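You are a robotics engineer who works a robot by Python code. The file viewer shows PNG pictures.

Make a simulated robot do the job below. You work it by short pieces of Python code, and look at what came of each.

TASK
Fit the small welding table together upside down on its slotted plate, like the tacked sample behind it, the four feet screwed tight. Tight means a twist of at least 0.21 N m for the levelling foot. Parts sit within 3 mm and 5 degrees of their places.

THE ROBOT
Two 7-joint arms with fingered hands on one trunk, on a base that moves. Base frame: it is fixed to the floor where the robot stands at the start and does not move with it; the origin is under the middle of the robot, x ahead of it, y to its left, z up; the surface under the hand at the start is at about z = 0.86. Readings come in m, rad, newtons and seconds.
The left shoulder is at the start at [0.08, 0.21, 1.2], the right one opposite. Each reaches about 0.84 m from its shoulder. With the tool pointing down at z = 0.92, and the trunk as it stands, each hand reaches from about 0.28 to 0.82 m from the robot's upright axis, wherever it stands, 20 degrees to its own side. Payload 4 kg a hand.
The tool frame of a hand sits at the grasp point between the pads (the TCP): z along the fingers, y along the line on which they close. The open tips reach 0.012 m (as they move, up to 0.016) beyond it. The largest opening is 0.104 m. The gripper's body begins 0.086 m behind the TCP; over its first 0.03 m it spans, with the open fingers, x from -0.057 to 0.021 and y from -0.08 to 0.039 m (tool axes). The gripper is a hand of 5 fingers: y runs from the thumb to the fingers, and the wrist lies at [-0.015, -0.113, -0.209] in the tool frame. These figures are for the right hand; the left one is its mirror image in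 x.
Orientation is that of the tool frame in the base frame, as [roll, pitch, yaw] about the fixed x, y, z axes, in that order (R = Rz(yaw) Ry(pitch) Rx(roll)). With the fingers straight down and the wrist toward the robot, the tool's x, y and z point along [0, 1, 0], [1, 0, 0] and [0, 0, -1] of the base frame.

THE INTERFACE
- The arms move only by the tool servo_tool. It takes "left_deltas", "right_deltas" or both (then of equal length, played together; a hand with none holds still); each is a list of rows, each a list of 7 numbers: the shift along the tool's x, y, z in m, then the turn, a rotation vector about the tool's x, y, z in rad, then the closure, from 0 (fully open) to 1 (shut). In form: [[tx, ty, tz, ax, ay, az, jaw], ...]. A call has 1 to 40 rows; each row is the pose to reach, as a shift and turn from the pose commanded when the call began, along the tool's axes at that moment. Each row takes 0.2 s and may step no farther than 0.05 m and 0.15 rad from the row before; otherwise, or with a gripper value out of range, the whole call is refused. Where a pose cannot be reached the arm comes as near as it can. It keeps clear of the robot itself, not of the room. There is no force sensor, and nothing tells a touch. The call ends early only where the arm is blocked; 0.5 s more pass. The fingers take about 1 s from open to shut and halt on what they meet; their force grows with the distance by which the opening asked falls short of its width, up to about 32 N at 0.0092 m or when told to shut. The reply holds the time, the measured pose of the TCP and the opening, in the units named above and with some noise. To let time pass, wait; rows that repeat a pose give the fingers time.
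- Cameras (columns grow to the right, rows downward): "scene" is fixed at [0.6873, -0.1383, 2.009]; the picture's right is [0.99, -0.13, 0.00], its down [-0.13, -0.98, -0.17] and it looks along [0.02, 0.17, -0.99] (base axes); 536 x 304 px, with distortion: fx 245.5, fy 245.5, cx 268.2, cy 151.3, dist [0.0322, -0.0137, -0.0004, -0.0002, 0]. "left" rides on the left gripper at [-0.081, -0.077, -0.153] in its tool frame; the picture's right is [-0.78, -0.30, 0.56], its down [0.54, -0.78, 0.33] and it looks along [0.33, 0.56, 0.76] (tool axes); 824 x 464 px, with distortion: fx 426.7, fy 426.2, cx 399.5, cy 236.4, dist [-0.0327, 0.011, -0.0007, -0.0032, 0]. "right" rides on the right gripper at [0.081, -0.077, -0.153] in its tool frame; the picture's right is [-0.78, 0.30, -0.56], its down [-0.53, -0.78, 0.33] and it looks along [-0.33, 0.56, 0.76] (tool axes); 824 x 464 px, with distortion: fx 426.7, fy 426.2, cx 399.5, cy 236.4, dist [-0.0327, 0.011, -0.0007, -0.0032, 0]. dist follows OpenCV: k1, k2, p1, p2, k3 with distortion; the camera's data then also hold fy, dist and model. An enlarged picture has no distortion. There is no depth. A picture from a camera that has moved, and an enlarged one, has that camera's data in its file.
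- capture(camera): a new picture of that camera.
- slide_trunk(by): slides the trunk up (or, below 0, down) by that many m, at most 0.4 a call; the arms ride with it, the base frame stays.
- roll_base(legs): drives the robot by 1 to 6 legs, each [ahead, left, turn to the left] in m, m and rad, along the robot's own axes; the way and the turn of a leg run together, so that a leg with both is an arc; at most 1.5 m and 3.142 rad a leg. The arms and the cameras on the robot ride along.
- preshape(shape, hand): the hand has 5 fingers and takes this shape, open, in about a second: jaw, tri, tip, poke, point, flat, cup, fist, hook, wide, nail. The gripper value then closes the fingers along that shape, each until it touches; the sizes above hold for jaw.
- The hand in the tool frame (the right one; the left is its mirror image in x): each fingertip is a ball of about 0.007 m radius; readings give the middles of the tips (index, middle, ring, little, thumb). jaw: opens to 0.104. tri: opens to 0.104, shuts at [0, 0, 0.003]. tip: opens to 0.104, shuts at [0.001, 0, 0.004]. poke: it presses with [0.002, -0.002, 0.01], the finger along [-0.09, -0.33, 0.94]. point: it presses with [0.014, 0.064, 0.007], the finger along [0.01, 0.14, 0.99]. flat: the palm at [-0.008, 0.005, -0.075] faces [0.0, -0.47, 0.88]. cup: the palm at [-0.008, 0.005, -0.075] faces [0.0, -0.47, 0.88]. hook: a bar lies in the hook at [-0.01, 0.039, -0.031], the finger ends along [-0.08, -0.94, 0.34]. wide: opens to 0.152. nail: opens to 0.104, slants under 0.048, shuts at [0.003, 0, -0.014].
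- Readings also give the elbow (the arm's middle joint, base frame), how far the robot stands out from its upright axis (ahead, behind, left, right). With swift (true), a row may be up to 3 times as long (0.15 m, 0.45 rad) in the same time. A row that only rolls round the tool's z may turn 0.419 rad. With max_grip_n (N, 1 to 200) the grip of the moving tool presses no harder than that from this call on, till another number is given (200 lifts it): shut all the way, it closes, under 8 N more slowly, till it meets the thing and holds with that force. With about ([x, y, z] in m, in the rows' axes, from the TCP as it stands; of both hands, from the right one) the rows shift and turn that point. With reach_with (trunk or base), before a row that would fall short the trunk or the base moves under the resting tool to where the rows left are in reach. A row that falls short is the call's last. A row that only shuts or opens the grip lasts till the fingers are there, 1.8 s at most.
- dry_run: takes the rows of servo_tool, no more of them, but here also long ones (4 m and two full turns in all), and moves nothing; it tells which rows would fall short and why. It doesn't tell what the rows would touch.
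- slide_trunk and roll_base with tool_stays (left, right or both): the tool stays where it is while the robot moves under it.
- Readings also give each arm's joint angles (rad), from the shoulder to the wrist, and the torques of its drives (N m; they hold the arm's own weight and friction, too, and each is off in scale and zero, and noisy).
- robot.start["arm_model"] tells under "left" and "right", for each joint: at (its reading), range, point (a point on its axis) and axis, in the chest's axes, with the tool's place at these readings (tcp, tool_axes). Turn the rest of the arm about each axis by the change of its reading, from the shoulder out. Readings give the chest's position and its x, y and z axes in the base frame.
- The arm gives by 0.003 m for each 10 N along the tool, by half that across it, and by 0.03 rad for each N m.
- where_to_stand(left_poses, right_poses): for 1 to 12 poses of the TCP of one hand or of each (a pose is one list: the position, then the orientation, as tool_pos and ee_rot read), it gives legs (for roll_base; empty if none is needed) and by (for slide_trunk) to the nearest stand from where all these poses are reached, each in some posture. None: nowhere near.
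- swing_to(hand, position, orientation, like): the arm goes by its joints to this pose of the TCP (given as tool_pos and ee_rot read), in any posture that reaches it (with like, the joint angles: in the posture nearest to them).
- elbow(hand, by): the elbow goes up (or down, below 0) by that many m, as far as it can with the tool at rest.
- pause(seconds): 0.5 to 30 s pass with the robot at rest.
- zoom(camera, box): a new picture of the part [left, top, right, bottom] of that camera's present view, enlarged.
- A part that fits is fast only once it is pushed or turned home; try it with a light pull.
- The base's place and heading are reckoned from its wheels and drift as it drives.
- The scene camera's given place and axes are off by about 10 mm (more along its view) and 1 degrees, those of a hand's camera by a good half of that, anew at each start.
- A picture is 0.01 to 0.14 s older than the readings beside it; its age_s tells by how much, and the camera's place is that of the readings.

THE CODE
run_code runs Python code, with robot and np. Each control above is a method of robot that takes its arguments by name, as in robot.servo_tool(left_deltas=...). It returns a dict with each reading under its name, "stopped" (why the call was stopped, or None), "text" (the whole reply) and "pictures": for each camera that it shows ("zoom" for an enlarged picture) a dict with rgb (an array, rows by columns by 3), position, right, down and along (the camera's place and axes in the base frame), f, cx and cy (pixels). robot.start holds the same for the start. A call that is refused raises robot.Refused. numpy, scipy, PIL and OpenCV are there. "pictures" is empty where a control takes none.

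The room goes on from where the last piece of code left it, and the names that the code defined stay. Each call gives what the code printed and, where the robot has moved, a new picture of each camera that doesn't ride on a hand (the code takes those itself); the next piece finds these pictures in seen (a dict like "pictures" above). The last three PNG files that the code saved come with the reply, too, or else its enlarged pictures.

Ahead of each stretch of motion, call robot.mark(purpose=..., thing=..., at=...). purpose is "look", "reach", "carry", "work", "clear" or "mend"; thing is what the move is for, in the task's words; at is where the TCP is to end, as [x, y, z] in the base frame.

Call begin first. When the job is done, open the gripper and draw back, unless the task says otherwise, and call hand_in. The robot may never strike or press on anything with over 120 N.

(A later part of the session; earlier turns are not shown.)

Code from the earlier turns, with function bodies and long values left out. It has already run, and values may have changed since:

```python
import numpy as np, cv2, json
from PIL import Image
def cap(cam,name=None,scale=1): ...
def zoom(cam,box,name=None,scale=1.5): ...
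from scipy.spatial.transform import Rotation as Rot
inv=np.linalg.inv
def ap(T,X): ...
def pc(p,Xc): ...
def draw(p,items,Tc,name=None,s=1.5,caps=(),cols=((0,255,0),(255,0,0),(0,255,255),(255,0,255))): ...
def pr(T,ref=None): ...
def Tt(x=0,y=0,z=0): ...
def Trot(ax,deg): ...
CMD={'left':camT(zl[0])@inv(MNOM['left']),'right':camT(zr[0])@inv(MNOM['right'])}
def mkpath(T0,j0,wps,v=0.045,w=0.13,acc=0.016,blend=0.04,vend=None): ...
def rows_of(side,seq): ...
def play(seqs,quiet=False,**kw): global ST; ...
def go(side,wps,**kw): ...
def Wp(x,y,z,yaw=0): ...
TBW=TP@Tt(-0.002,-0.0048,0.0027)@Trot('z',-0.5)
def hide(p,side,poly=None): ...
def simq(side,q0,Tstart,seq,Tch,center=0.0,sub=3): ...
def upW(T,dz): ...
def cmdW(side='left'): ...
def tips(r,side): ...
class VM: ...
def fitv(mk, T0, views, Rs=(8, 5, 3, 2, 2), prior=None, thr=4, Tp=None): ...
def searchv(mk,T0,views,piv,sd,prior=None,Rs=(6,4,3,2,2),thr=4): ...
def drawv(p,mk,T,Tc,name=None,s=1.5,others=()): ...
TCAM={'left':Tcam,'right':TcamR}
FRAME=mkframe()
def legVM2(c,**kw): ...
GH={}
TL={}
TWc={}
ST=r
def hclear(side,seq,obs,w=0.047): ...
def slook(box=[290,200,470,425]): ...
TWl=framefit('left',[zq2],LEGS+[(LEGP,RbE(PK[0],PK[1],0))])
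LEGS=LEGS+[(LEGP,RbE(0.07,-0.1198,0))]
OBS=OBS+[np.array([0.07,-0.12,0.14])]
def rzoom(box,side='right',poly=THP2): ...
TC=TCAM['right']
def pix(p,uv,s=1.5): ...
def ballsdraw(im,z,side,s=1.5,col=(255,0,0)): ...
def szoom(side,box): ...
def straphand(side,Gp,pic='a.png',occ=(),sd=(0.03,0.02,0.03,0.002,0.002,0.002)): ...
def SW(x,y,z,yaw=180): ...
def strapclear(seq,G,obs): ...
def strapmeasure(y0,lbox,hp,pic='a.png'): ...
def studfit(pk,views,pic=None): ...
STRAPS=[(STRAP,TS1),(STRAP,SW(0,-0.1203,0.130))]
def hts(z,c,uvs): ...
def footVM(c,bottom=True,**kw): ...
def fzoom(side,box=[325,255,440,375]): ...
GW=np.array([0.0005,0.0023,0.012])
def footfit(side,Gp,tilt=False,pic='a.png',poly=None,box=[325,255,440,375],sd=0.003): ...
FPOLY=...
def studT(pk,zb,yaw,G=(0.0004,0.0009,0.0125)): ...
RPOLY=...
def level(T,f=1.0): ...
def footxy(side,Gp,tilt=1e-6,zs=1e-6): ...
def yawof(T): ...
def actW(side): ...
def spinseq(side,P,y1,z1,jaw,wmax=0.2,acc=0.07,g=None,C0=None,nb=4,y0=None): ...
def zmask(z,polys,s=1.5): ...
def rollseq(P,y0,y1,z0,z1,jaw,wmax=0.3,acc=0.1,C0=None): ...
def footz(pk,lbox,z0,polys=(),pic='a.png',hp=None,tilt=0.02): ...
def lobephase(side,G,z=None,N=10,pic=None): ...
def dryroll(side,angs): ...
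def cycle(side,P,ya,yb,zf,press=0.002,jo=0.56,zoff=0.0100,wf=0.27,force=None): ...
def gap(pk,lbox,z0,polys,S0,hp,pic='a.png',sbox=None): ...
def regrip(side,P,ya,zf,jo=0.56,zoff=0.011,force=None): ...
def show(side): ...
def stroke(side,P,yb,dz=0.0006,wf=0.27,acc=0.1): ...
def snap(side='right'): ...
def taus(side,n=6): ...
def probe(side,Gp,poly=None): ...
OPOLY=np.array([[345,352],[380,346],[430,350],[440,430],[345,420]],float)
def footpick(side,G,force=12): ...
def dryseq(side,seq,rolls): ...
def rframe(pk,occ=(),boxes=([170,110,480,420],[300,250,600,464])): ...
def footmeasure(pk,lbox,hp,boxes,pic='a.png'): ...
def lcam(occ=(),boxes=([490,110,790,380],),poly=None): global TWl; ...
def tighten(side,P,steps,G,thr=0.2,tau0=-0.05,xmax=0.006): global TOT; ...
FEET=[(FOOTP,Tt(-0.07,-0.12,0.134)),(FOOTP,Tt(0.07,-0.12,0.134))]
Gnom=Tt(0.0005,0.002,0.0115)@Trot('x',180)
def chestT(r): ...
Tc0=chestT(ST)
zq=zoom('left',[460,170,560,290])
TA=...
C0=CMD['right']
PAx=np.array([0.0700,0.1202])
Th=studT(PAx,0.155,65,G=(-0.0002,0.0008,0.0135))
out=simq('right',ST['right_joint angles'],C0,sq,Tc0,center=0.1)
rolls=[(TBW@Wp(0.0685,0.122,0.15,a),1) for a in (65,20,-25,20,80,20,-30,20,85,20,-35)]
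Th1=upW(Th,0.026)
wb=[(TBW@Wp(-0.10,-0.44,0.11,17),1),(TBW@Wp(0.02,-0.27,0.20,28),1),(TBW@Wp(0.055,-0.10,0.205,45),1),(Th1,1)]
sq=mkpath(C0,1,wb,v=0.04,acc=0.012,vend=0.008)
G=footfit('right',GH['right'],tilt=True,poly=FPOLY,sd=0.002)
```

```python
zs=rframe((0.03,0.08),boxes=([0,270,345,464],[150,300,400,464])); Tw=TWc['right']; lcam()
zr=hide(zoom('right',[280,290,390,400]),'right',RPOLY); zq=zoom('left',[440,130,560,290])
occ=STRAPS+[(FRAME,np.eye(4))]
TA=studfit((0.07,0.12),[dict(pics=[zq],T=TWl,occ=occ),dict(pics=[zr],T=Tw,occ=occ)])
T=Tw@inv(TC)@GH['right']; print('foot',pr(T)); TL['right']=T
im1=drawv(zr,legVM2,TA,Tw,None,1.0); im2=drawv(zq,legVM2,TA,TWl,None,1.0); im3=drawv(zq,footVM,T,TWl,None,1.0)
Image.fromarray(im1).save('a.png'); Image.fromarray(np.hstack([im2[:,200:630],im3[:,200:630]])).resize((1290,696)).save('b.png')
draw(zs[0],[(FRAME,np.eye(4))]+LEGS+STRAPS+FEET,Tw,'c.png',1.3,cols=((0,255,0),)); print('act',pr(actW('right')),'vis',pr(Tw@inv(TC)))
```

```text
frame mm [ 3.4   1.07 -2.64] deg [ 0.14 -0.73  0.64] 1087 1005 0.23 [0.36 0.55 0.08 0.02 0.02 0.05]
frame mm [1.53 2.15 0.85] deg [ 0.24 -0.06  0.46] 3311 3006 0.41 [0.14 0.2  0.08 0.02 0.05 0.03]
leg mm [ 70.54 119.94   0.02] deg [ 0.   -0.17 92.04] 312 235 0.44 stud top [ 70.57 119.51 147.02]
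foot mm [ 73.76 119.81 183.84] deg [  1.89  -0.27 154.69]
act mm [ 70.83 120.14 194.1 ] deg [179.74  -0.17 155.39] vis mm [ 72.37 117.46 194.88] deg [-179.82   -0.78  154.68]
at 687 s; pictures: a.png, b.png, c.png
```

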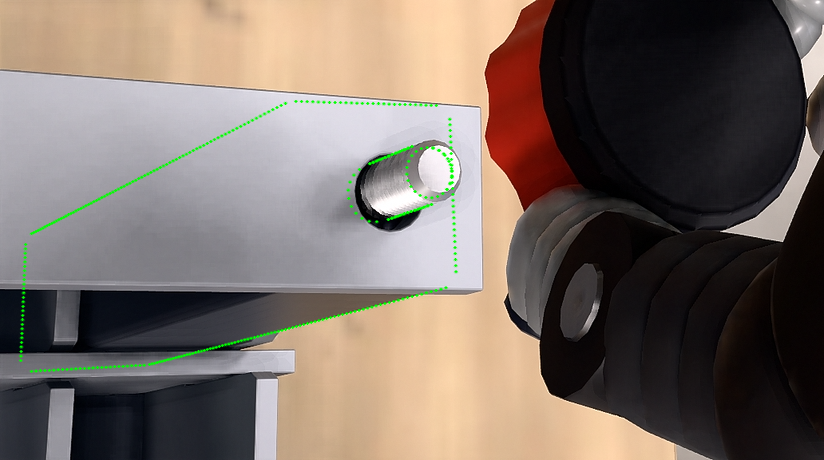

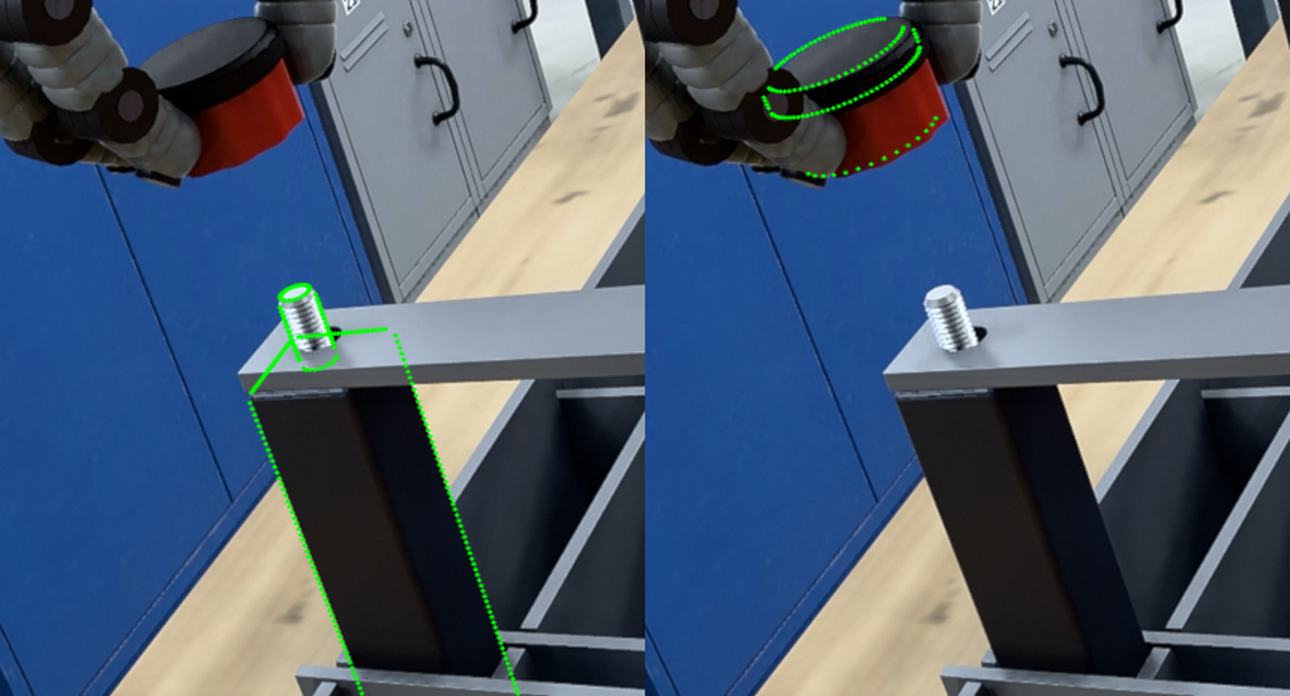

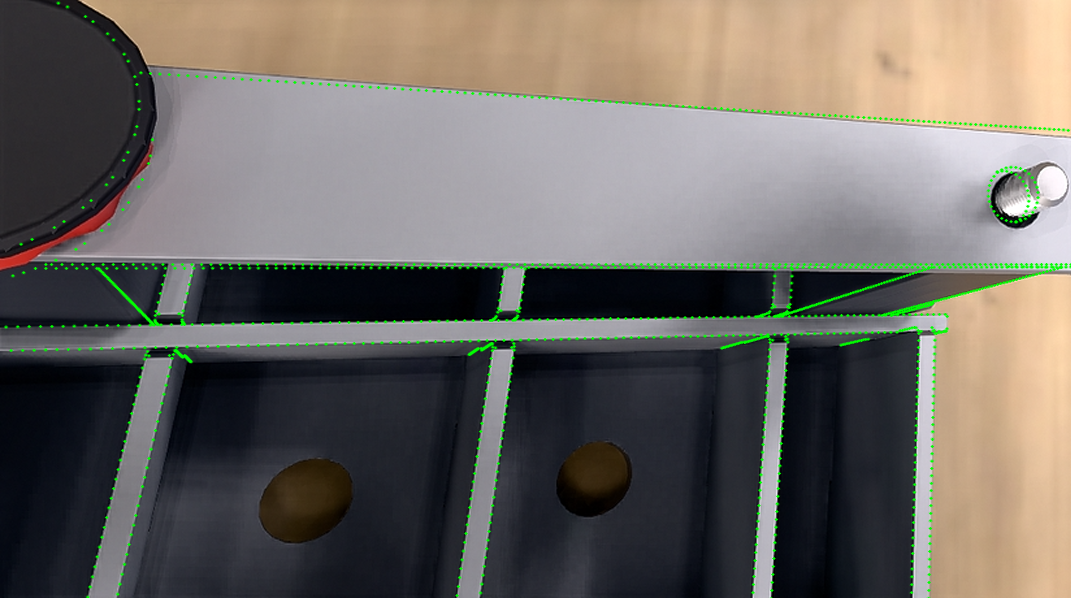

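```python
def tie(Tw,zr,TA):
    T,info=searchv(legVM2,TA,[dict(pics=[zr],T=Tw,occ=STRAPS+[(FRAME,np.eye(4))])],[0,0,0.14],(1e-6,1e-6,1e-6,0.001,0.001,1e-6),prior=np.array([1e-6,1e-6,1e-6,1,1,1e-6]),Rs=(10,6,4,3,2))
    print('stud in right view',np.round(ap(T,[0,0,0.147])*1e3,2),info['n'],info['inl']); return T
zr2=zmask(zoom('right',[310,310,360,355]),[]) if False else zoom('right',[300,305,356,358])
Ts=tie(Tw,zr2,TA); drawv(zr2,legVM2,Ts,Tw,'a.png',1.0)
d=ap(TA,[0,0,0.147])-ap(Ts,[0,0,0.147]); Tw2=Tt(d[0],d[1],0)@Tw; print(d)
zf=hide(fzoom('right'),'right',FPOLY); zq=zoom('left',[440,115,520,185])
zq=zmask(zq,[[(0,0),(330,0),(350,150),(420,300),(400,464),(0,464)]]) if False else zq
T0=Tw2@inv(TC)@GH['right']
T,info=fitv(footVM,T0,[dict(pics=[zf],T=Tw2),dict(pics=[zq],T=TWl)],Rs=(8,5,3,2,2),prior=np.array([0.05,0.05,1e-6,1,1,1]),Tp=T0)
print(pr(T0),'\n',pr(T),info)
drawv(zq,footVM,T,TWl,'b.png',1.0); drawv(zf,footVM,T,Tw2,'c.png',1.0); print('in hand',pr(TC@inv(Tw2)@T))
```

```text
stud in right view [ 72.31 120.05 147.02] 85 56
[-0.0017 -0.0005 -0.    ]
mm [ 72.03 119.27 183.84] deg [  1.89  -0.27 154.69] 
 mm [ 72.3  119.23 183.55] deg [  2.27   0.26 154.71] {'n': 154, 'inl': 133, 'sg': 0.45, 'sd': array([1.13, 0.86, 0.01, 0.02, 0.02, 0.01])}
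in hand mm [-0.68  2.84 11.32] deg [-177.91   -1.05   -0.02]
at 687 s; pictures: a.png, b.png, c.png
```

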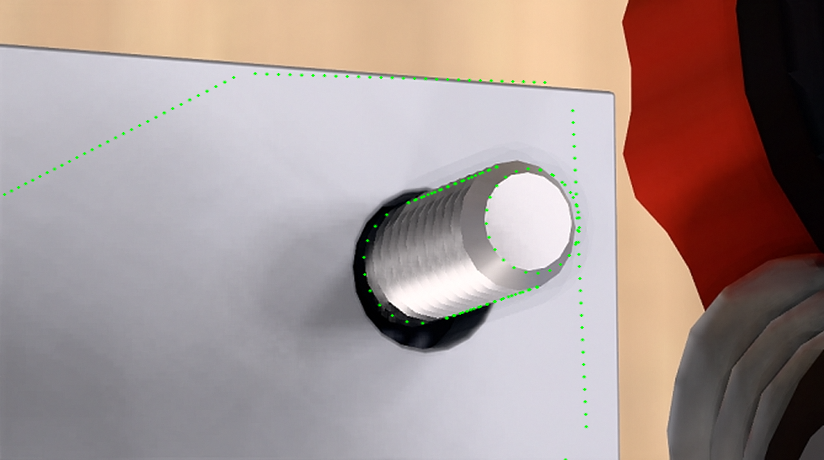

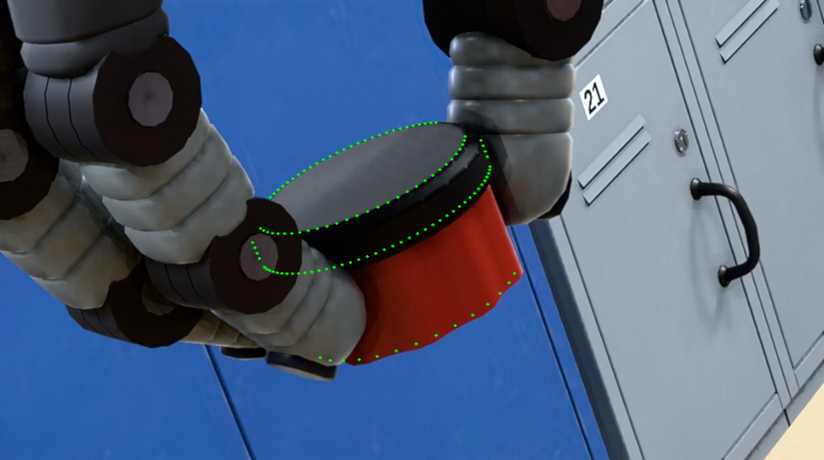

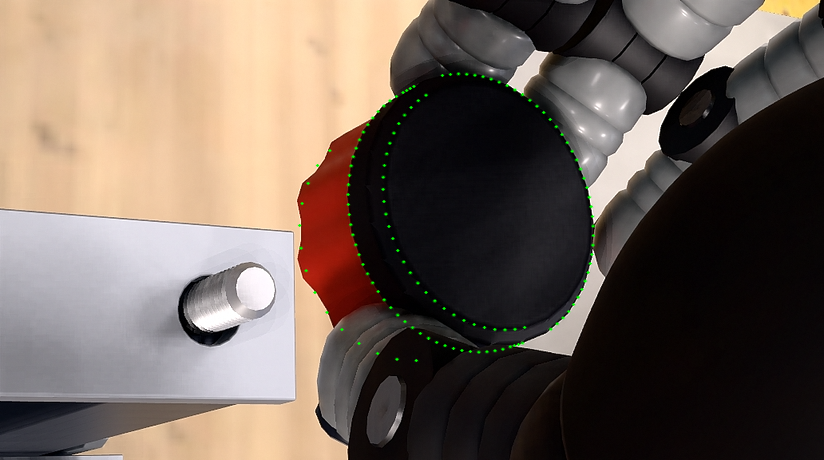

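```python
SA=ap(TA,[0,0,0.147])[:2]; GH['right']=TC@inv(Tw2)@T; TL['right']=T
def footto(T,x,y,z,lev=True):
    Tg=T.copy()
    if lev:
        v=T[:3,2]; ax=np.cross(v,[0,0,1]); Tg[:3,:3]=Rot.from_rotvec(ax).as_matrix()@T[:3,:3]
    Tg[:3,3]=[x,y,z]; return TBW@Tg@inv(T)@cmdW('right'),Tg
Cg,Tg=footto(T,SA[0],SA[1],0.150); print(pr(inv(TBW)@Cg))
A0=actW('right')
r=play({'right':go('right',[(Cg,1)],v=0.012,acc=0.006,vend=0.003)})
def measA(Tpred,pic=True):
    lcam(); 
    zf=hide(fzoom('right'),'right',FPOLY); zq=zoom('left',[452,152,532,222])
    Gv,info=searchv(footVM,GH['right'],[dict(pics=[zf],T=TCAM['right'])],[0,0,0.01],(1e-6,1e-6,1e-6,0.0005,0.0005,0.0005),prior=np.array([0.02,0.02,1e-6,1e-3,1e-3,1e-3]),Rs=(6,4,3,2))
    print('in hand',pr(Gv),info['inl'])
    T,info=fitv(footVM,Tpred,[dict(pics=[zq],T=TWl)],Rs=(10,8,5,3,2,2),prior=np.array([0.02,0.02,1e-6,0.002,0.002,0.002]),Tp=Tpred)
    print('pred',pr(Tpred),'\nleft',pr(T),info)
    im=drawv(zq,footVM,T,TWl,None,1.2)
    for q in ((SA[0],SA[1],0.147),(SA[0],SA[1],0.134)):
        u=(pc(zq,ap(inv(TWl),np.array([q])))[0]+0.5)*1.2; cv2.drawMarker(im,tuple(int(a) for a in u),(255,255,0),cv2.MARKER_CROSS,12,1)
    Image.fromarray(im).save('a.png'); return T,Gv
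Tpred=actW('right')@inv(A0)@T
T2,Gv=measA(Tpred); p=cap('right','b.png')
```

```text
mm [ 66.86 120.34 160.64] deg [177.73  -0.23 155.5 ]
t 689.5 right rows 6 err mm [-3.11 -0.5  -0.59] deg [0.23 0.05 0.12] open 0.0223 elbowW [-0.263 -0.053  0.399] q [-0.665, 0.906, 0.789, 0.66, 0.017, -1.058, -1.133] chest 1.4607
frame mm [1.53 2.22 0.92] deg [ 0.23 -0.08  0.46] 3294 3018 0.41 [0.14 0.2  0.08 0.02 0.05 0.03]
in hand mm [-0.25  2.62 10.97] deg [-178.73   -0.63   -0.01] 85
pred mm [ 71.08 117.97 150.64] deg [  0.49   0.13 154.69] 
left mm [ 67.14 123.43 153.43] deg [  0.04  -0.2  154.69] {'n': 73, 'inl': 59, 'sg': 0.42, 'sd': array([1.83, 1.23, 0.01, 0.44, 0.28, 0.2 ])}
at 690 s; pictures: scene, a.png, b.png
```

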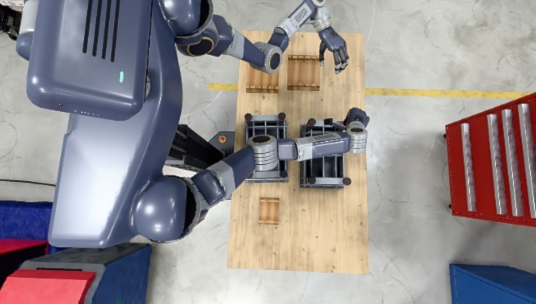

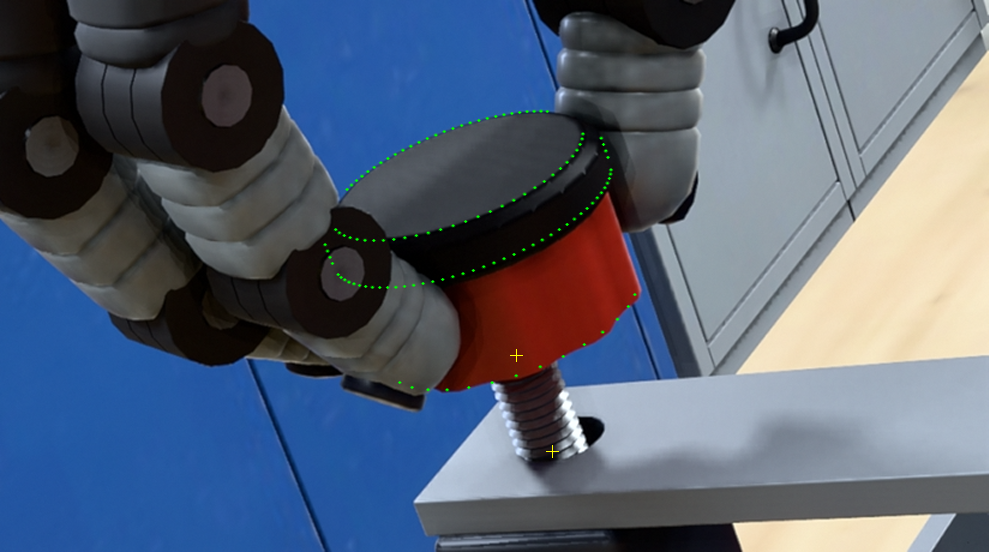

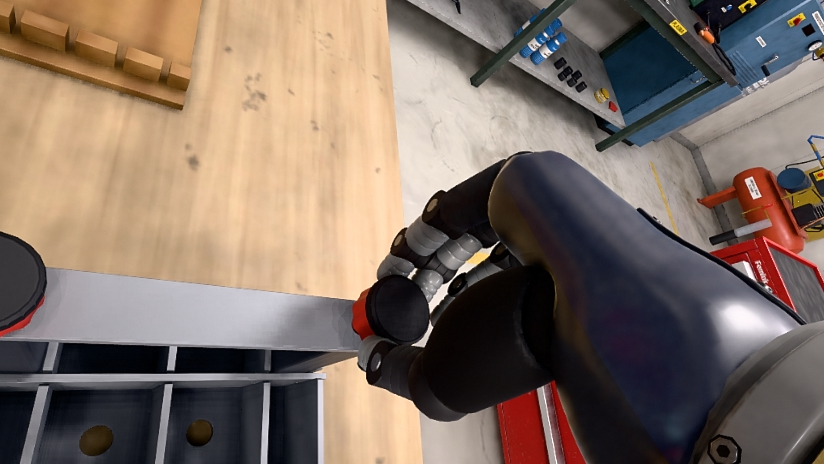

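```python
def measA2(Tpred):
    zs=rframe((0.03,0.08),boxes=([0,270,345,464],[150,300,400,464])); Tw=Tt(d[0],d[1],0)@TWc['right']; lcam()
    zf=hide(fzoom('right'),'right',FPOLY); zq=zoom('left',[452,152,532,222])
    T0=Tw@inv(TC)@GH['right']
    T,info=fitv(footVM,T0,[dict(pics=[zf],T=Tw),dict(pics=[zq],T=TWl)],Rs=(10,8,5,3,2,2),prior=np.array([0.05,0.05,1e-6,1,1,1]),Tp=T0)
    print('pred',pr(Tpred),'\nright',pr(T0),'\njoint',pr(T),info['n'],info['inl'],info['sg'],'\nin hand',pr(TC@inv(Tw)@T))
    im=drawv(zq,footVM,T,TWl,None,1.0); im2=drawv(zf,footVM,T,Tw,None,1.0)
    for q in ((SA[0],SA[1],0.147),(SA[0],SA[1],0.134)):
        u=(pc(zq,ap(inv(TWl),np.array([q])))[0]+0.5); cv2.drawMarker(im,tuple(int(a) for a in u),(255,255,0),cv2.MARKER_CROSS,12,1)
    Image.fromarray(np.hstack([im[:460,100:700],im2[:460,150:700]])).save('a.png'); return T
T2=measA2(Tpred); print(SA)
```

```text
frame mm [ 2.08  1.46 -2.75] deg [ 0.07 -0.67  0.67] 1081 988 0.21 [0.31 0.35 0.07 0.02 0.01 0.04]
frame mm [1.53 2.22 0.91] deg [ 0.23 -0.08  0.46] 3285 3012 0.4 [0.14 0.2  0.08 0.02 0.05 0.03]
pred mm [ 71.08 117.97 150.64] deg [  0.49   0.13 154.69] 
right mm [ 70.22 118.24 151.39] deg [  0.43   0.2  154.73] 
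joint mm [ 70.3  118.33 151.21] deg [ -0.37   0.55 154.73] 146 120 0.53 
in hand mm [-0.72  2.95 11.5 ] deg [-178.71   -1.4    -0.03]
[0.0706 0.1195]
at 690 s; pictures: a.png
```

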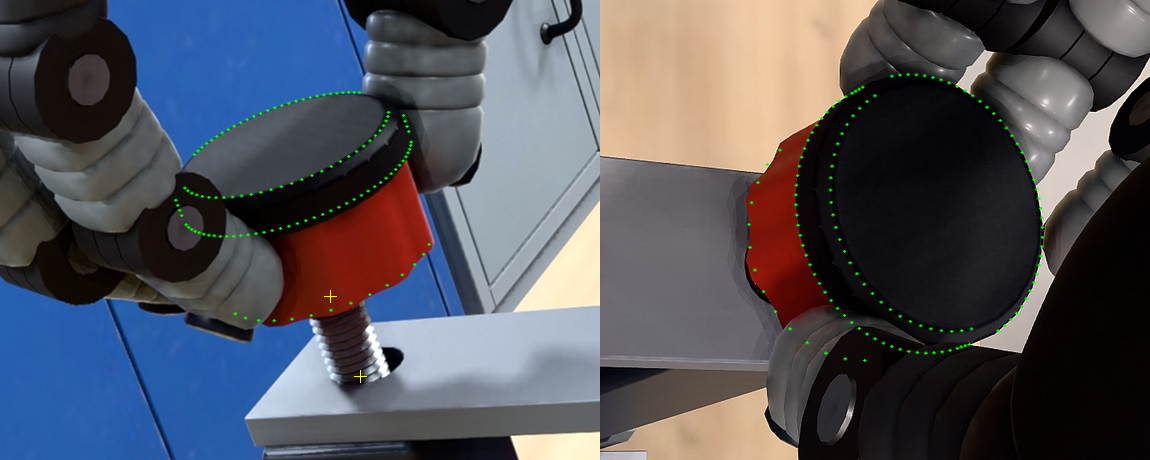

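```python
sq=[(footto(T2,SA[0],SA[1]+0.0001,z,lev=False)[0],1) for z in (0.1500,0.1484,0.1468,0.1452,0.1438)]
A0=actW('right'); r=play({'right':sq}); print(tips(r,'right'))
Tpred=actW('right')@inv(A0)@T2; T3=measA2(Tpred)
```

```text
t 690.9 right rows 5 err mm [-1.74 -0.3   0.62] deg [ 0.17 -0.01  0.12] open 0.0223 elbowW [-0.262 -0.056  0.396] q [-0.654, 0.906, 0.789, 0.625, 0.021, -1.028, -1.14] chest 1.4607
[[6.1, 18.8, 3.5], [-10.8, 17.7, 4.3], [-27.4, 11.6, 1.4], [-43.6, 13.9, -13.2], [-0.2, -19.1, 3.1]]
frame mm [ 3.47  2.89 -3.48] deg [ 0.2  -0.66  0.67] 1014 928 0.23 [0.33 0.42 0.08 0.02 0.01 0.04]
frame mm [1.48 2.22 0.9 ] deg [ 0.24 -0.07  0.46] 3296 3002 0.41 [0.14 0.2  0.08 0.02 0.05 0.03]
pred mm [ 69.43 120.41 142.61] deg [ -0.43   0.6  154.73] 
right mm [ 69.74 119.52 143.39] deg [  0.42   0.23 154.74] 
joint mm [ 69.75 119.59 143.28] deg [ -0.45   0.52 154.74] 156 135 0.61 
in hand mm [-0.66  2.9  11.43] deg [-178.78   -1.34   -0.03]
at 691 s; pictures: scene, a.png
```

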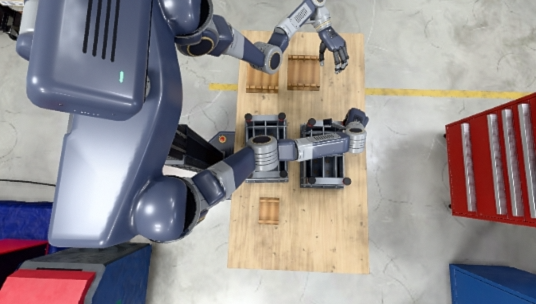

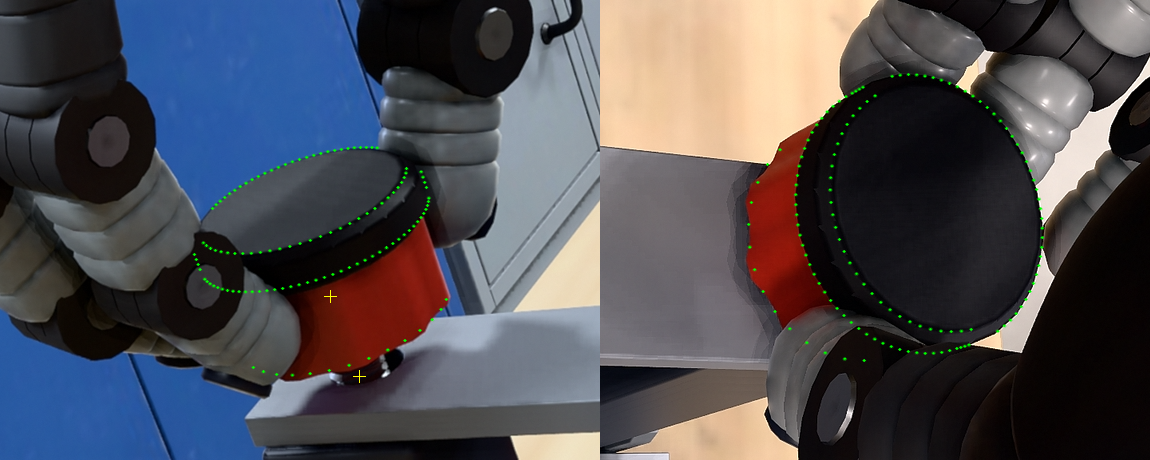

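```python
C0=cmdW('right'); piv=ap(C0,[-0.0004,0.0009,0.014]); piv[0]+=0.0004; print('pivot',np.round(piv*1e3,1),'act',np.round(ap(actW('right'),[-0.0004,0.0009,0.014])*1e3,1))
def about(C,piv,ang,dz,dxy=(0,0)): return TBW@Tt(piv[0]+dxy[0],piv[1]+dxy[1],dz)@Trot('z',ang)@Tt(-piv[0],-piv[1],0)@C
sq=[(about(C0,piv,0,-0.0020,(0.0003,0)),1),(about(C0,piv,0,-0.0038,(0.0004,0)),1),(about(C0,piv,0,-0.0052,(0.0004,0)),1)]
rs=rollseq(piv,65,-25,0,0.1,1,wmax=0.22,acc=0.08); angs=[yawof(inv(TBW)@T)-65 for T,_ in rs]; print(np.round(angs))
sq+=[(about(C0,piv,a,-0.0054,(0.0004,0)),1) for a in angs]
txt=robot.dry_run(right_deltas=rows_of('right',sq))['text']; print(txt[:60]); assert txt.startswith('every')
robot.mark(purpose='work',thing='levelling foot',at=[float(v) for v in sq[-1][0][:3,3]])
r=play({'right':sq}); show('right'); print(tips(r,'right')); TOT=90
G=footfit('right',GH['right'],tilt=True,poly=FPOLY,sd=0.002); print(lobephase('right',G))
lcam(); zq=zoom('left',[452,152,532,222]); Tp=Tt(SA[0],SA[1],0.140)
T,info=searchv(footVM,Tp,[dict(pics=[zq],T=TWl)],[0,0,0.01],(1e-6,1e-6,1e-6,0.001,1e-6,0.0008),prior=np.array([1e-6,1e-6,1e-6,1,1e-6,1]),Rs=(8,5,3,2)); print(pr(T),info['n'],info['inl']); drawv(zq,footVM,T,TWl,'b.png',1.2);
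```

```text
pivot [ 68.5 122.8 139.3] act [ 69.5 121.8 138.6]
[ -3. -10. -22. -33. -45. -57. -68. -80. -87. -90.]
every row is in reach
right fingertips at the last pose, as 
t 693.9 right rows 13 err mm [ 1.45  3.37 -2.53] deg [-0.23 -0.01  0.13] open 0.0228 elbowW [-0.297 -0.003  0.418] q [-0.909, 0.997, 0.777, 0.414, -1.349, -1.038, 1.335] chest 1.4596
t 693.9 yaw -25 err mm [ 1.45  3.37 -2.53] deg [-0.23 -0.01  0.13] q [-0.91  1.    0.78  0.41 -1.35 -1.04  1.34] tau [2.95, 15.11, -0.93, 4.95, -0.45, 0.21, 0.04] tips y [18.8, 17.8, 11.6, 13.9, -19.1] None
[[6.1, 18.8, 3.5], [-11.4, 17.8, 3.1], [-27.4, 11.6, 1.4], [-43.6, 13.9, -13.2], [-0.2, -19.1, 3.1]]
foot in hand mm [-1.14  2.92 11.36] deg [-177.73   -1.64   -0.05] 110 91 0.53 [2.36 2.3  0.01 0.09 0.1  0.14]
(np.float64(26.2), np.float64(0.26), np.float64(0.46), 59)
frame mm [1.5  2.38 1.1 ] deg [ 0.25 -0.08  0.46] 3313 3020 0.39 [0.14 0.19 0.08 0.01 0.05 0.03]
mm [ 70.96 119.51 139.65] deg [-0. -0. -0.] 59 46
at 694 s; pictures: scene, a.png, b.png
```

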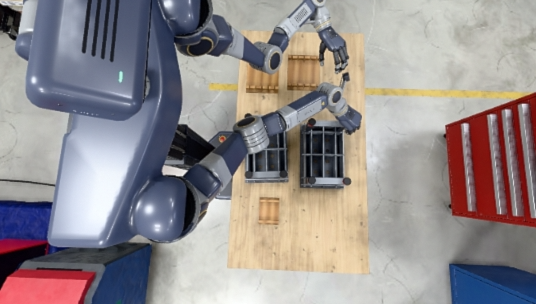

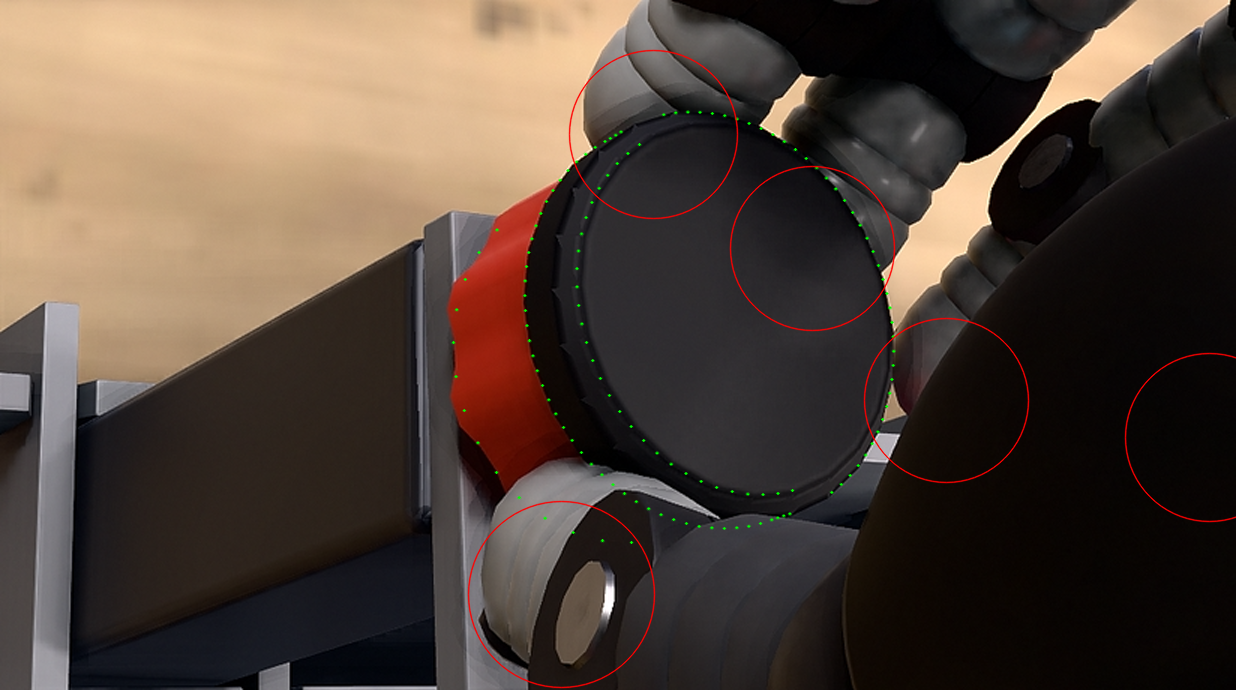

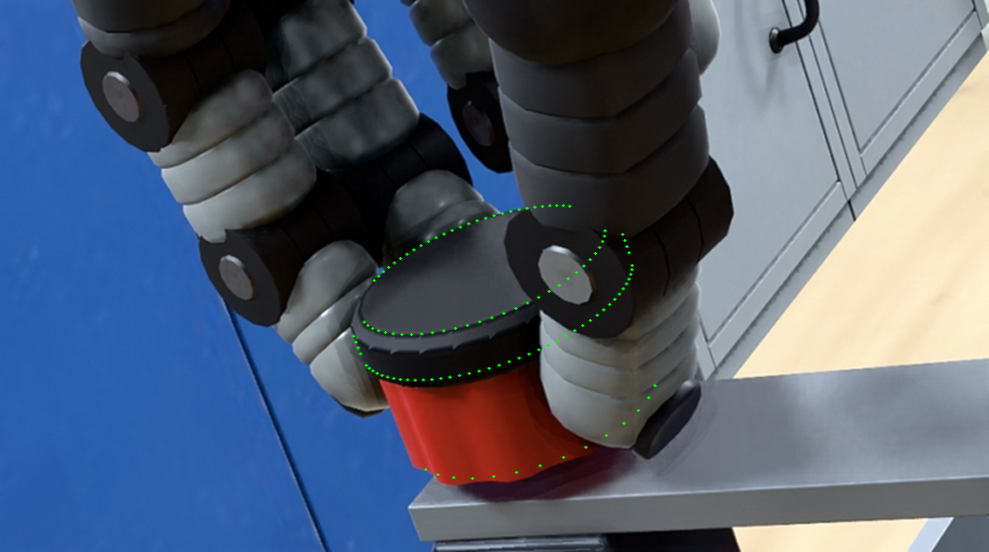

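```python
print(np.round(ap(actW('right'),[-0.0008,0.0012,0.014])*1e3,1)); print(ST["right joints allow a turn about the tool's z of"])
for a in (10,15,20,25): print(-25-a,dryroll('right',[a])[:120])
for a in (110,115,120,125,130): print(-25+a,dryroll('right',[-a])[:160])
for dz in (0,-0.07):
    Tc2=upW(chestT(ST),dz); Ts=TBW@Wp(0.07,0.122,0.148,-25)
    seq=[(Ts,1)]*6+[(TBW@Wp(0.07,0.122,0.148,a),1) for a in list(range(-20,95,10))+list(range(80,-45,-10))]
    out=simq('right',ST['right_joint angles'],Ts,seq,Tc2,center=0.1)
    print(dz,[(int(round(yawof(inv(TBW)@T))),round(float(q[3]),2),round(float(Pj[3][2]),2)) for (T,_),(q,Pj) in list(zip(seq,out))[6:]])
```

```text
[ 72.6 122.6 136.6]
[0.175, -1.92]
-35 every row is in reach

-40 right hand would fall short: row 1 (row 1: joint 4 at its end (1 is at the shoulder); short by 0.001 m and 0.052 rad; th
-45 right hand would fall short: row 1 (row 1: joint 4 at its end (1 is at the shoulder); short by 0.003 m and 0.122 rad; th
-50 right hand would fall short: row 1 (row 1: joint 4 at its end (1 is at the shoulder); short by 0.001 m and 0.227 rad; th
85 every row is in reach

90 every row is in reach

95 right hand would fall short: row 1 (row 1: joint 4 at its end (1 is at the shoulder); short by 0.001 m and 0.087 rad; the last pose is in reach with the trunk m
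100 right hand would fall short: row 1 (row 1: joint 4 at its end (1 is at the shoulder); short by 0.002 m and 0.157 rad; the last pose is in reach with the trunk m
105 right hand would fall short: row 1 (row 1: joint 4 at its end (1 is at the shoulder); short by 0.002 m and 0.244 rad; the last pose is in reach with the trunk m
0 [(-20, 0.45, 0.41), (-10, 0.59, 0.39), (0, 0.68, 0.38), (10, 0.75, 0.37), (20, 0.78, 0.37), (30, 0.78, 0.37), (40, 0.75, 0.37), (50, 0.69, 0.38), (60, 0.6, 0.39), (70, 0.46, 0.4), (80, 0.24, 0.43), (90, 0.14, 0.45), (80, 0.24, 0.43), (70, 0.46, 0.4), (60, 0.6, 0.39), (50, 0.69, 0.37), (40, 0.75, 0.37), (30, 0.78, 0.36), (20, 0.78, 0.36), (10, 0.75, 0.37), (0, 0.68, 0.37), (-10, 0.59, 0.38), (-20, 0.45, 0.4), (-30, 0.22, 0.43), (-40, 0.16, 0.44)]
-0.07 [(-20, 0.69, 0.35), (-10, 0.8, 0.33), (0, 0.88, 0.32), (10, 0.93, 0.32), (20, 0.96, 0.31), (30, 0.96, 0.31), (40, 0.94, 0.31), (50, 0.89, 0.32), (60, 0.81, 0.33), (70, 0.7, 0.34), (80, 0.55, 0.35), (90, 0.34, 0.38), (80, 0.55, 0.35), (70, 0.7, 0.34), (60, 0.81, 0.32), (50, 0.89, 0.31), (40, 0.94, 0.31), (30, 0.96, 0.3), (20, 0.96, 0.3), (10, 0.93, 0.3), (0, 0.88, 0.31), (-10, 0.8, 0.32), (-20, 0.69, 0.33), (-30, 0.54, 0.35), (-40, 0.32, 0.38)]
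at 694 s; pictures: scene
```

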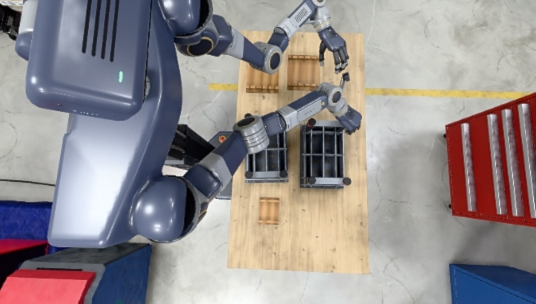

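```python
PSA=np.array([0.0703,0.1222]); zf=0.1400
def zA(z0,pic='b.png'):
    lcam(); zq=zoom('left',[452,152,532,222])
    T,info=searchv(footVM,Tt(SA[0],SA[1],z0),[dict(pics=[zq],T=TWl)],[0,0,0.01],(1e-6,1e-6,1e-6,0.001,1e-6,0.0008),prior=np.array([1e-6,1e-6,1e-6,1,1e-6,1]),Rs=(8,5,3,2)); print('TOT',TOT,'foot',np.round(T[:3,3]*1e3,2),info['n'],info['inl'])
    if pic: drawv(zq,footVM,T,TWl,pic,1.0)
    return T[2,3]
robot.mark(purpose='work',thing='levelling foot',at=[float(v) for v in (TBW@Wp(PSA[0],PSA[1],0.148))[:3,3]])
r=cycle('right',PSA,82,-28,zf,press=0.002,zoff=0.0105,force=12); TOT+=110
G,i1=probe('right',Gnom); Image.fromarray(i1).save('a.png'); z=zA(zf-0.0004)
```

```text
rows 20 dt 6.0 err mm [-2.  -0.4 -1.9] deg [-0.03  0.06  0.18] q [-0.82  1.02  0.47  0.31 -1.07 -1.12  1.42] tau [3.71, 18.42, -1.26, 7.25, -1.09, 0.93, 0.21] tips y [19.0, 13.3, 12.0, 14.2, -19.2] None
   foot [5.6 1.  8.6] 69 0.93 lobe [8.2, 0.44, 0.34, 83.0]
frame mm [1.68 3.11 0.15] deg [ 0.28 -0.14  0.4 ] 3280 2982 0.4 [0.15 0.19 0.08 0.02 0.05 0.03]
TOT 200 foot [ 75.9  119.51 137.26] 56 43
at 700 s; pictures: scene, a.png, b.png
```

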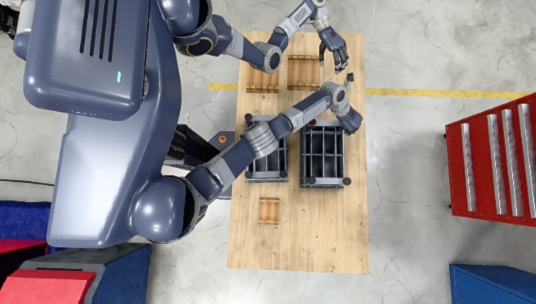

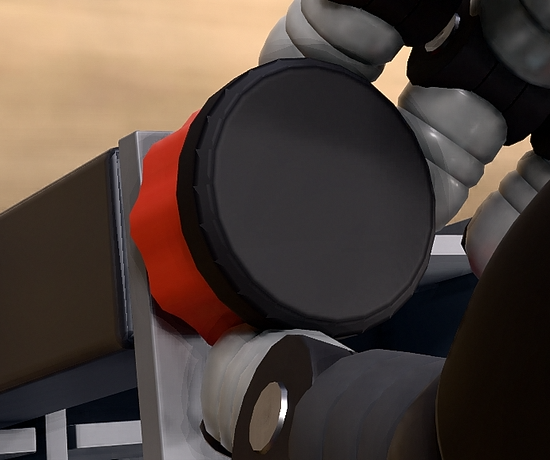

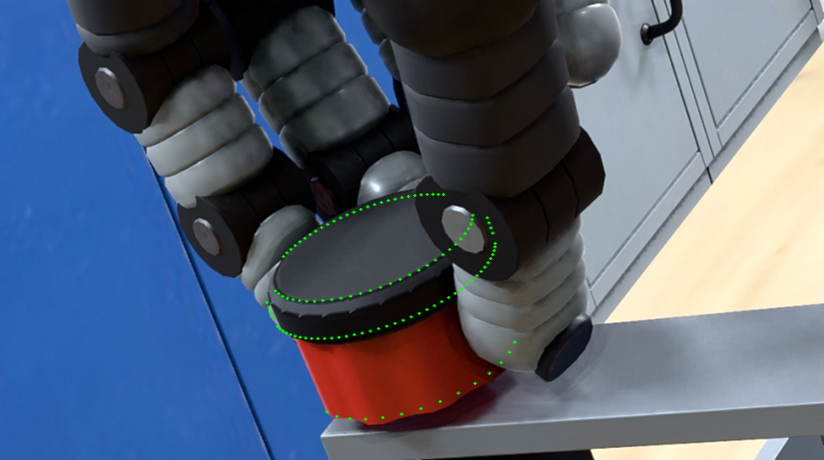

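```python
zf=0.1393
y0=yawof(cmdW('right')); sB=rollseq(PSA,y0,80,0,zf+0.0105,0.56,wmax=0.37,acc=0.13)
r=play({'right':[(CMD['right'],0.56)]},quiet=True); show('right')
G0=footfit('right',Gnom,poly=OPOLY,pic=None); print('at -28 open: foot W',np.round((actW('right')@Tt(*(G0[:3,3]-GW)))[:3,3]*1e3,1), lobephase('right',G0)); z=zA(zf)
r=play({'right':sB},quiet=True); show('right')
G1=footfit('right',Gnom,poly=OPOLY); print('at 80 open: foot W',np.round((actW('right')@Tt(*(G1[:3,3]-GW)))[:3,3]*1e3,1), lobephase('right',G1))
```

```text
t 701.3 yaw -28 err mm [ 0.78  1.36 -1.4 ] deg [-0.03  0.    0.12] q [-0.81  1.02  0.46  0.31 -1.08 -1.12  1.42] tau [3.03, 16.88, -0.59, 6.02, -0.67, -0.01, -0.03] tips y [30.5, 28.5, 31.4, 32.2, -32.0] None
foot in hand mm [-1.82  0.59  9.75] deg [180.  -0.  -0.] 100 89 0.45 [0.   0.   0.   0.05 0.05 0.09]
at -28 open: foot W [ 69.3 121.  152.1] (np.float64(8.5), np.float64(0.44), np.float64(0.13), 83)
frame mm [ 0.4   3.57 -1.07] deg [ 0.37 -0.04  0.33] 3320 3030 0.4 [0.14 0.19 0.08 0.02 0.05 0.03]
TOT 200 foot [ 69.48 119.51 139.7 ] 68 51
t 703.3 yaw 80 err mm [-1.69  0.49 -0.1 ] deg [ 0.03 -0.17 -0.17] q [-0.44  1.02  0.26  0.3   0.42 -1.04 -1.29] tau [2.87, 16.42, 0.72, 6.71, 0.88, -0.01, -0.02] tips y [30.5, 30.5, 31.4, 32.2, -31.0] None
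foot in hand mm [ 2.73  0.27 10.43] deg [180.  -0.   0.] 106 96 0.47 [0.   0.   0.   0.04 0.05 0.08]
at 80 open: foot W [ 69.5 120.8 151.5] (np.float64(8.9), np.float64(0.49), np.float64(0.07), 83)
at 703 s; pictures: scene, b.png, a.png
```

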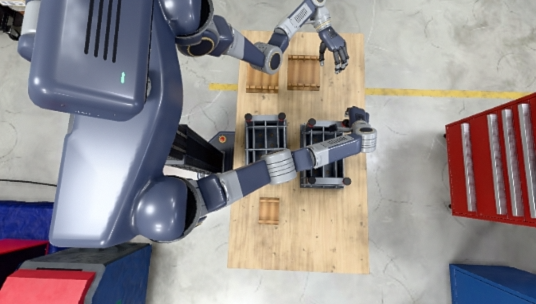

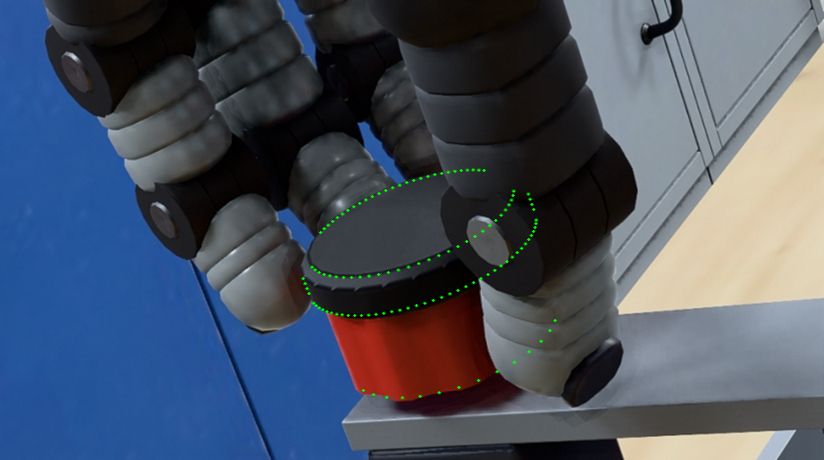

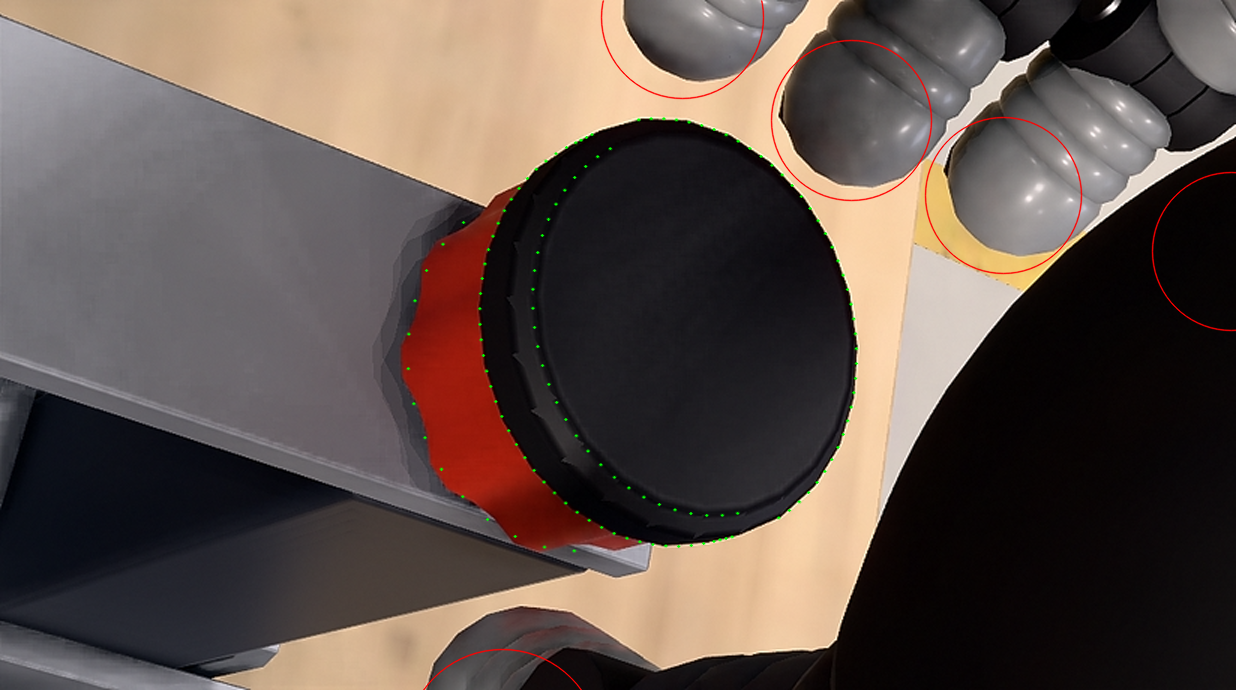

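```python
PSA=np.array([0.0673,0.1208]); zf=0.1396
T1=TBW@Wp(PSA[0],PSA[1],zf+0.0108,82)
r=play({'right':[(T1,0.63)]},quiet=True); G1=footfit('right',Gnom,poly=OPOLY,pic=None); show('right')
if abs(G1[0,3])<0.0016:
    sq=[(T1,1)]+rollseq(PSA,82,-28,0,zf+0.0108-0.0015,1,wmax=0.27,acc=0.1)
    r=play({'right':sq},quiet=True,max_grip_n=12); TOT+=110; show('right')
    G,i1=probe('right',Gnom); Image.fromarray(i1).save('a.png'); z=zA(zf-0.0004)
```

```text
foot in hand mm [ 0.27  2.33 11.25] deg [180.  -0.   0.] 116 100 0.46 [0.   0.   0.   0.04 0.04 0.08]
t 704.1 yaw 82 err mm [-1.84 -1.58 -0.7 ] deg [-0.02 -0.11  0.34] q [-0.43  1.02  0.26  0.31  0.42 -1.06 -1.31] tau [2.57, 16.74, 0.88, 6.44, 0.9, 0.07, -0.03] tips y [26.5, 27.1, 27.0, 28.8, -25.0] None
t 707.1 yaw -28 err mm [0.36 2.2  0.3 ] deg [-0.26  0.11  0.06] q [-0.78  0.99  0.22  0.36 -0.86 -1.16  1.42] tau [3.75, 15.93, -0.5, 6.33, -0.83, -0.24, -0.05] tips y [19.5, 17.9, 13.0, 15.6, -19.1] None
   foot [ 0.7  2.9 10.4] 92 0.44 lobe [4.3, 0.58, 0.38, 65.0]
frame mm [ 0.49  3.63 -1.03] deg [ 0.37 -0.06  0.33] 3310 3022 0.39 [0.14 0.19 0.08 0.02 0.05 0.03]
TOT 310 foot [ 70.32 119.51 139.35] 70 48
at 707 s; pictures: scene, a.png, b.png
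```

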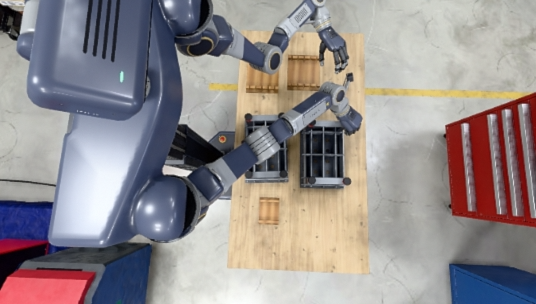

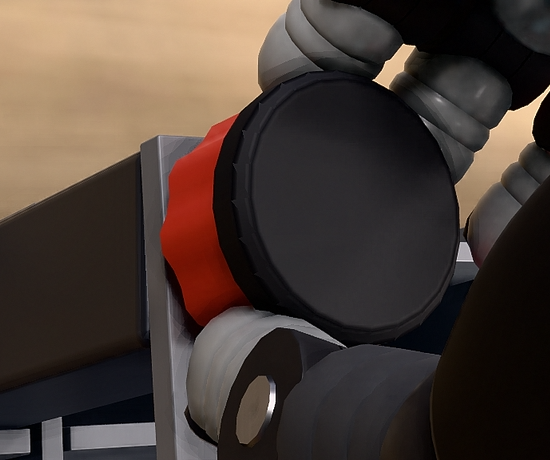

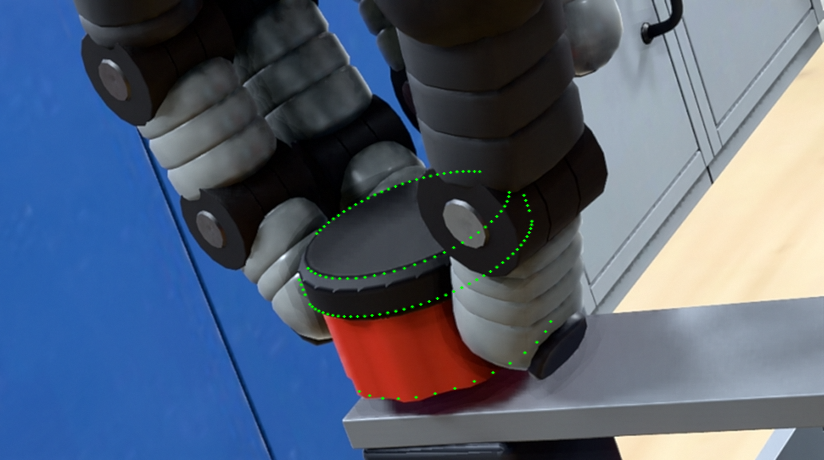

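```python
def strokesA(n,lim=1400):
    global TOT,G
    for k in range(n):
        if TOT+110>lim: break
        zf=0.1403-TOT/360*0.00125
        r=cycle('right',PSA,82,-28,zf,press=0.0008,zoff=0.0110,force=12); TOT+=110
        G,i1=probe('right',Gnom)
        if r['stopped'] or abs(G[0,3])>0.0028 or r['right_joint torques'][6]>0.08: print('CHECK'); break
    Image.fromarray(i1).save('a.png'); return zA(0.1403-TOT/360*0.00125)
z=strokesA(4)
```

```text
rows 20 dt 6.0 err mm [ 0.95  2.63 -0.38] deg [-0.49  0.06  0.  ] q [-0.75  0.98  0.06  0.35 -0.72 -1.18  1.45] tau [3.31, 15.54, -0.13, 6.17, -0.79, -0.47, -0.05] tips y [18.8, 18.7, 13.0, 15.6, -19.1] None
   foot [-0.7  3.6 12.1] 85 0.56 lobe [4.2, 0.43, 0.48, 62.0]
rows 20 dt 6.3 err mm [ 0.47  2.5  -0.26] deg [-0.21  0.06  0.35] q [-0.75  0.99  0.04  0.35 -0.7  -1.18  1.45] tau [3.21, 15.97, -0.41, 6.01, -0.47, -0.14, -0.12] tips y [19.8, 17.8, 13.0, 15.3, -20.5] None
   foot [ 1.3  2.  11.1] 87 0.51 lobe [35.4, 0.5, 0.43, 68.0]
rows 20 dt 6.3 err mm [ 1.32  1.32 -0.94] deg [-0.21  0.17  0.18] q [-0.74  0.98 -0.02  0.36 -0.65 -1.19  1.46] tau [2.96, 15.93, -0.07, 5.95, -0.79, -0.49, -0.06] tips y [19.1, 16.8, 13.0, 14.8, -18.8] None
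   foot [ 0.2  3.1 11.8] 92 0.5 lobe [32.9, 0.26, 0.5, 66.0]
rows 20 dt 6.3 err mm [ 1.19  2.44 -0.02] deg [-0.26  0.06  0.18] q [-0.74  0.99 -0.04  0.33 -0.64 -1.18  1.47] tau [3.7, 16.49, -0.15, 6.88, -0.9, -0.09, -0.07] tips y [20.0, 18.5, 13.9, 15.7, -18.8] None
   foot [ 1.   3.4 11.2] 90 0.49 lobe [27.2, 0.16, 0.53, 67.0]
frame mm [ 0.47  3.65 -0.92] deg [ 0.37 -0.07  0.33] 3323 3024 0.42 [0.15 0.21 0.08 0.02 0.05 0.03]
TOT 750 foot [ 70.71 119.51 137.72] 65 48
at 732 s; pictures: scene, a.png, b.png
```

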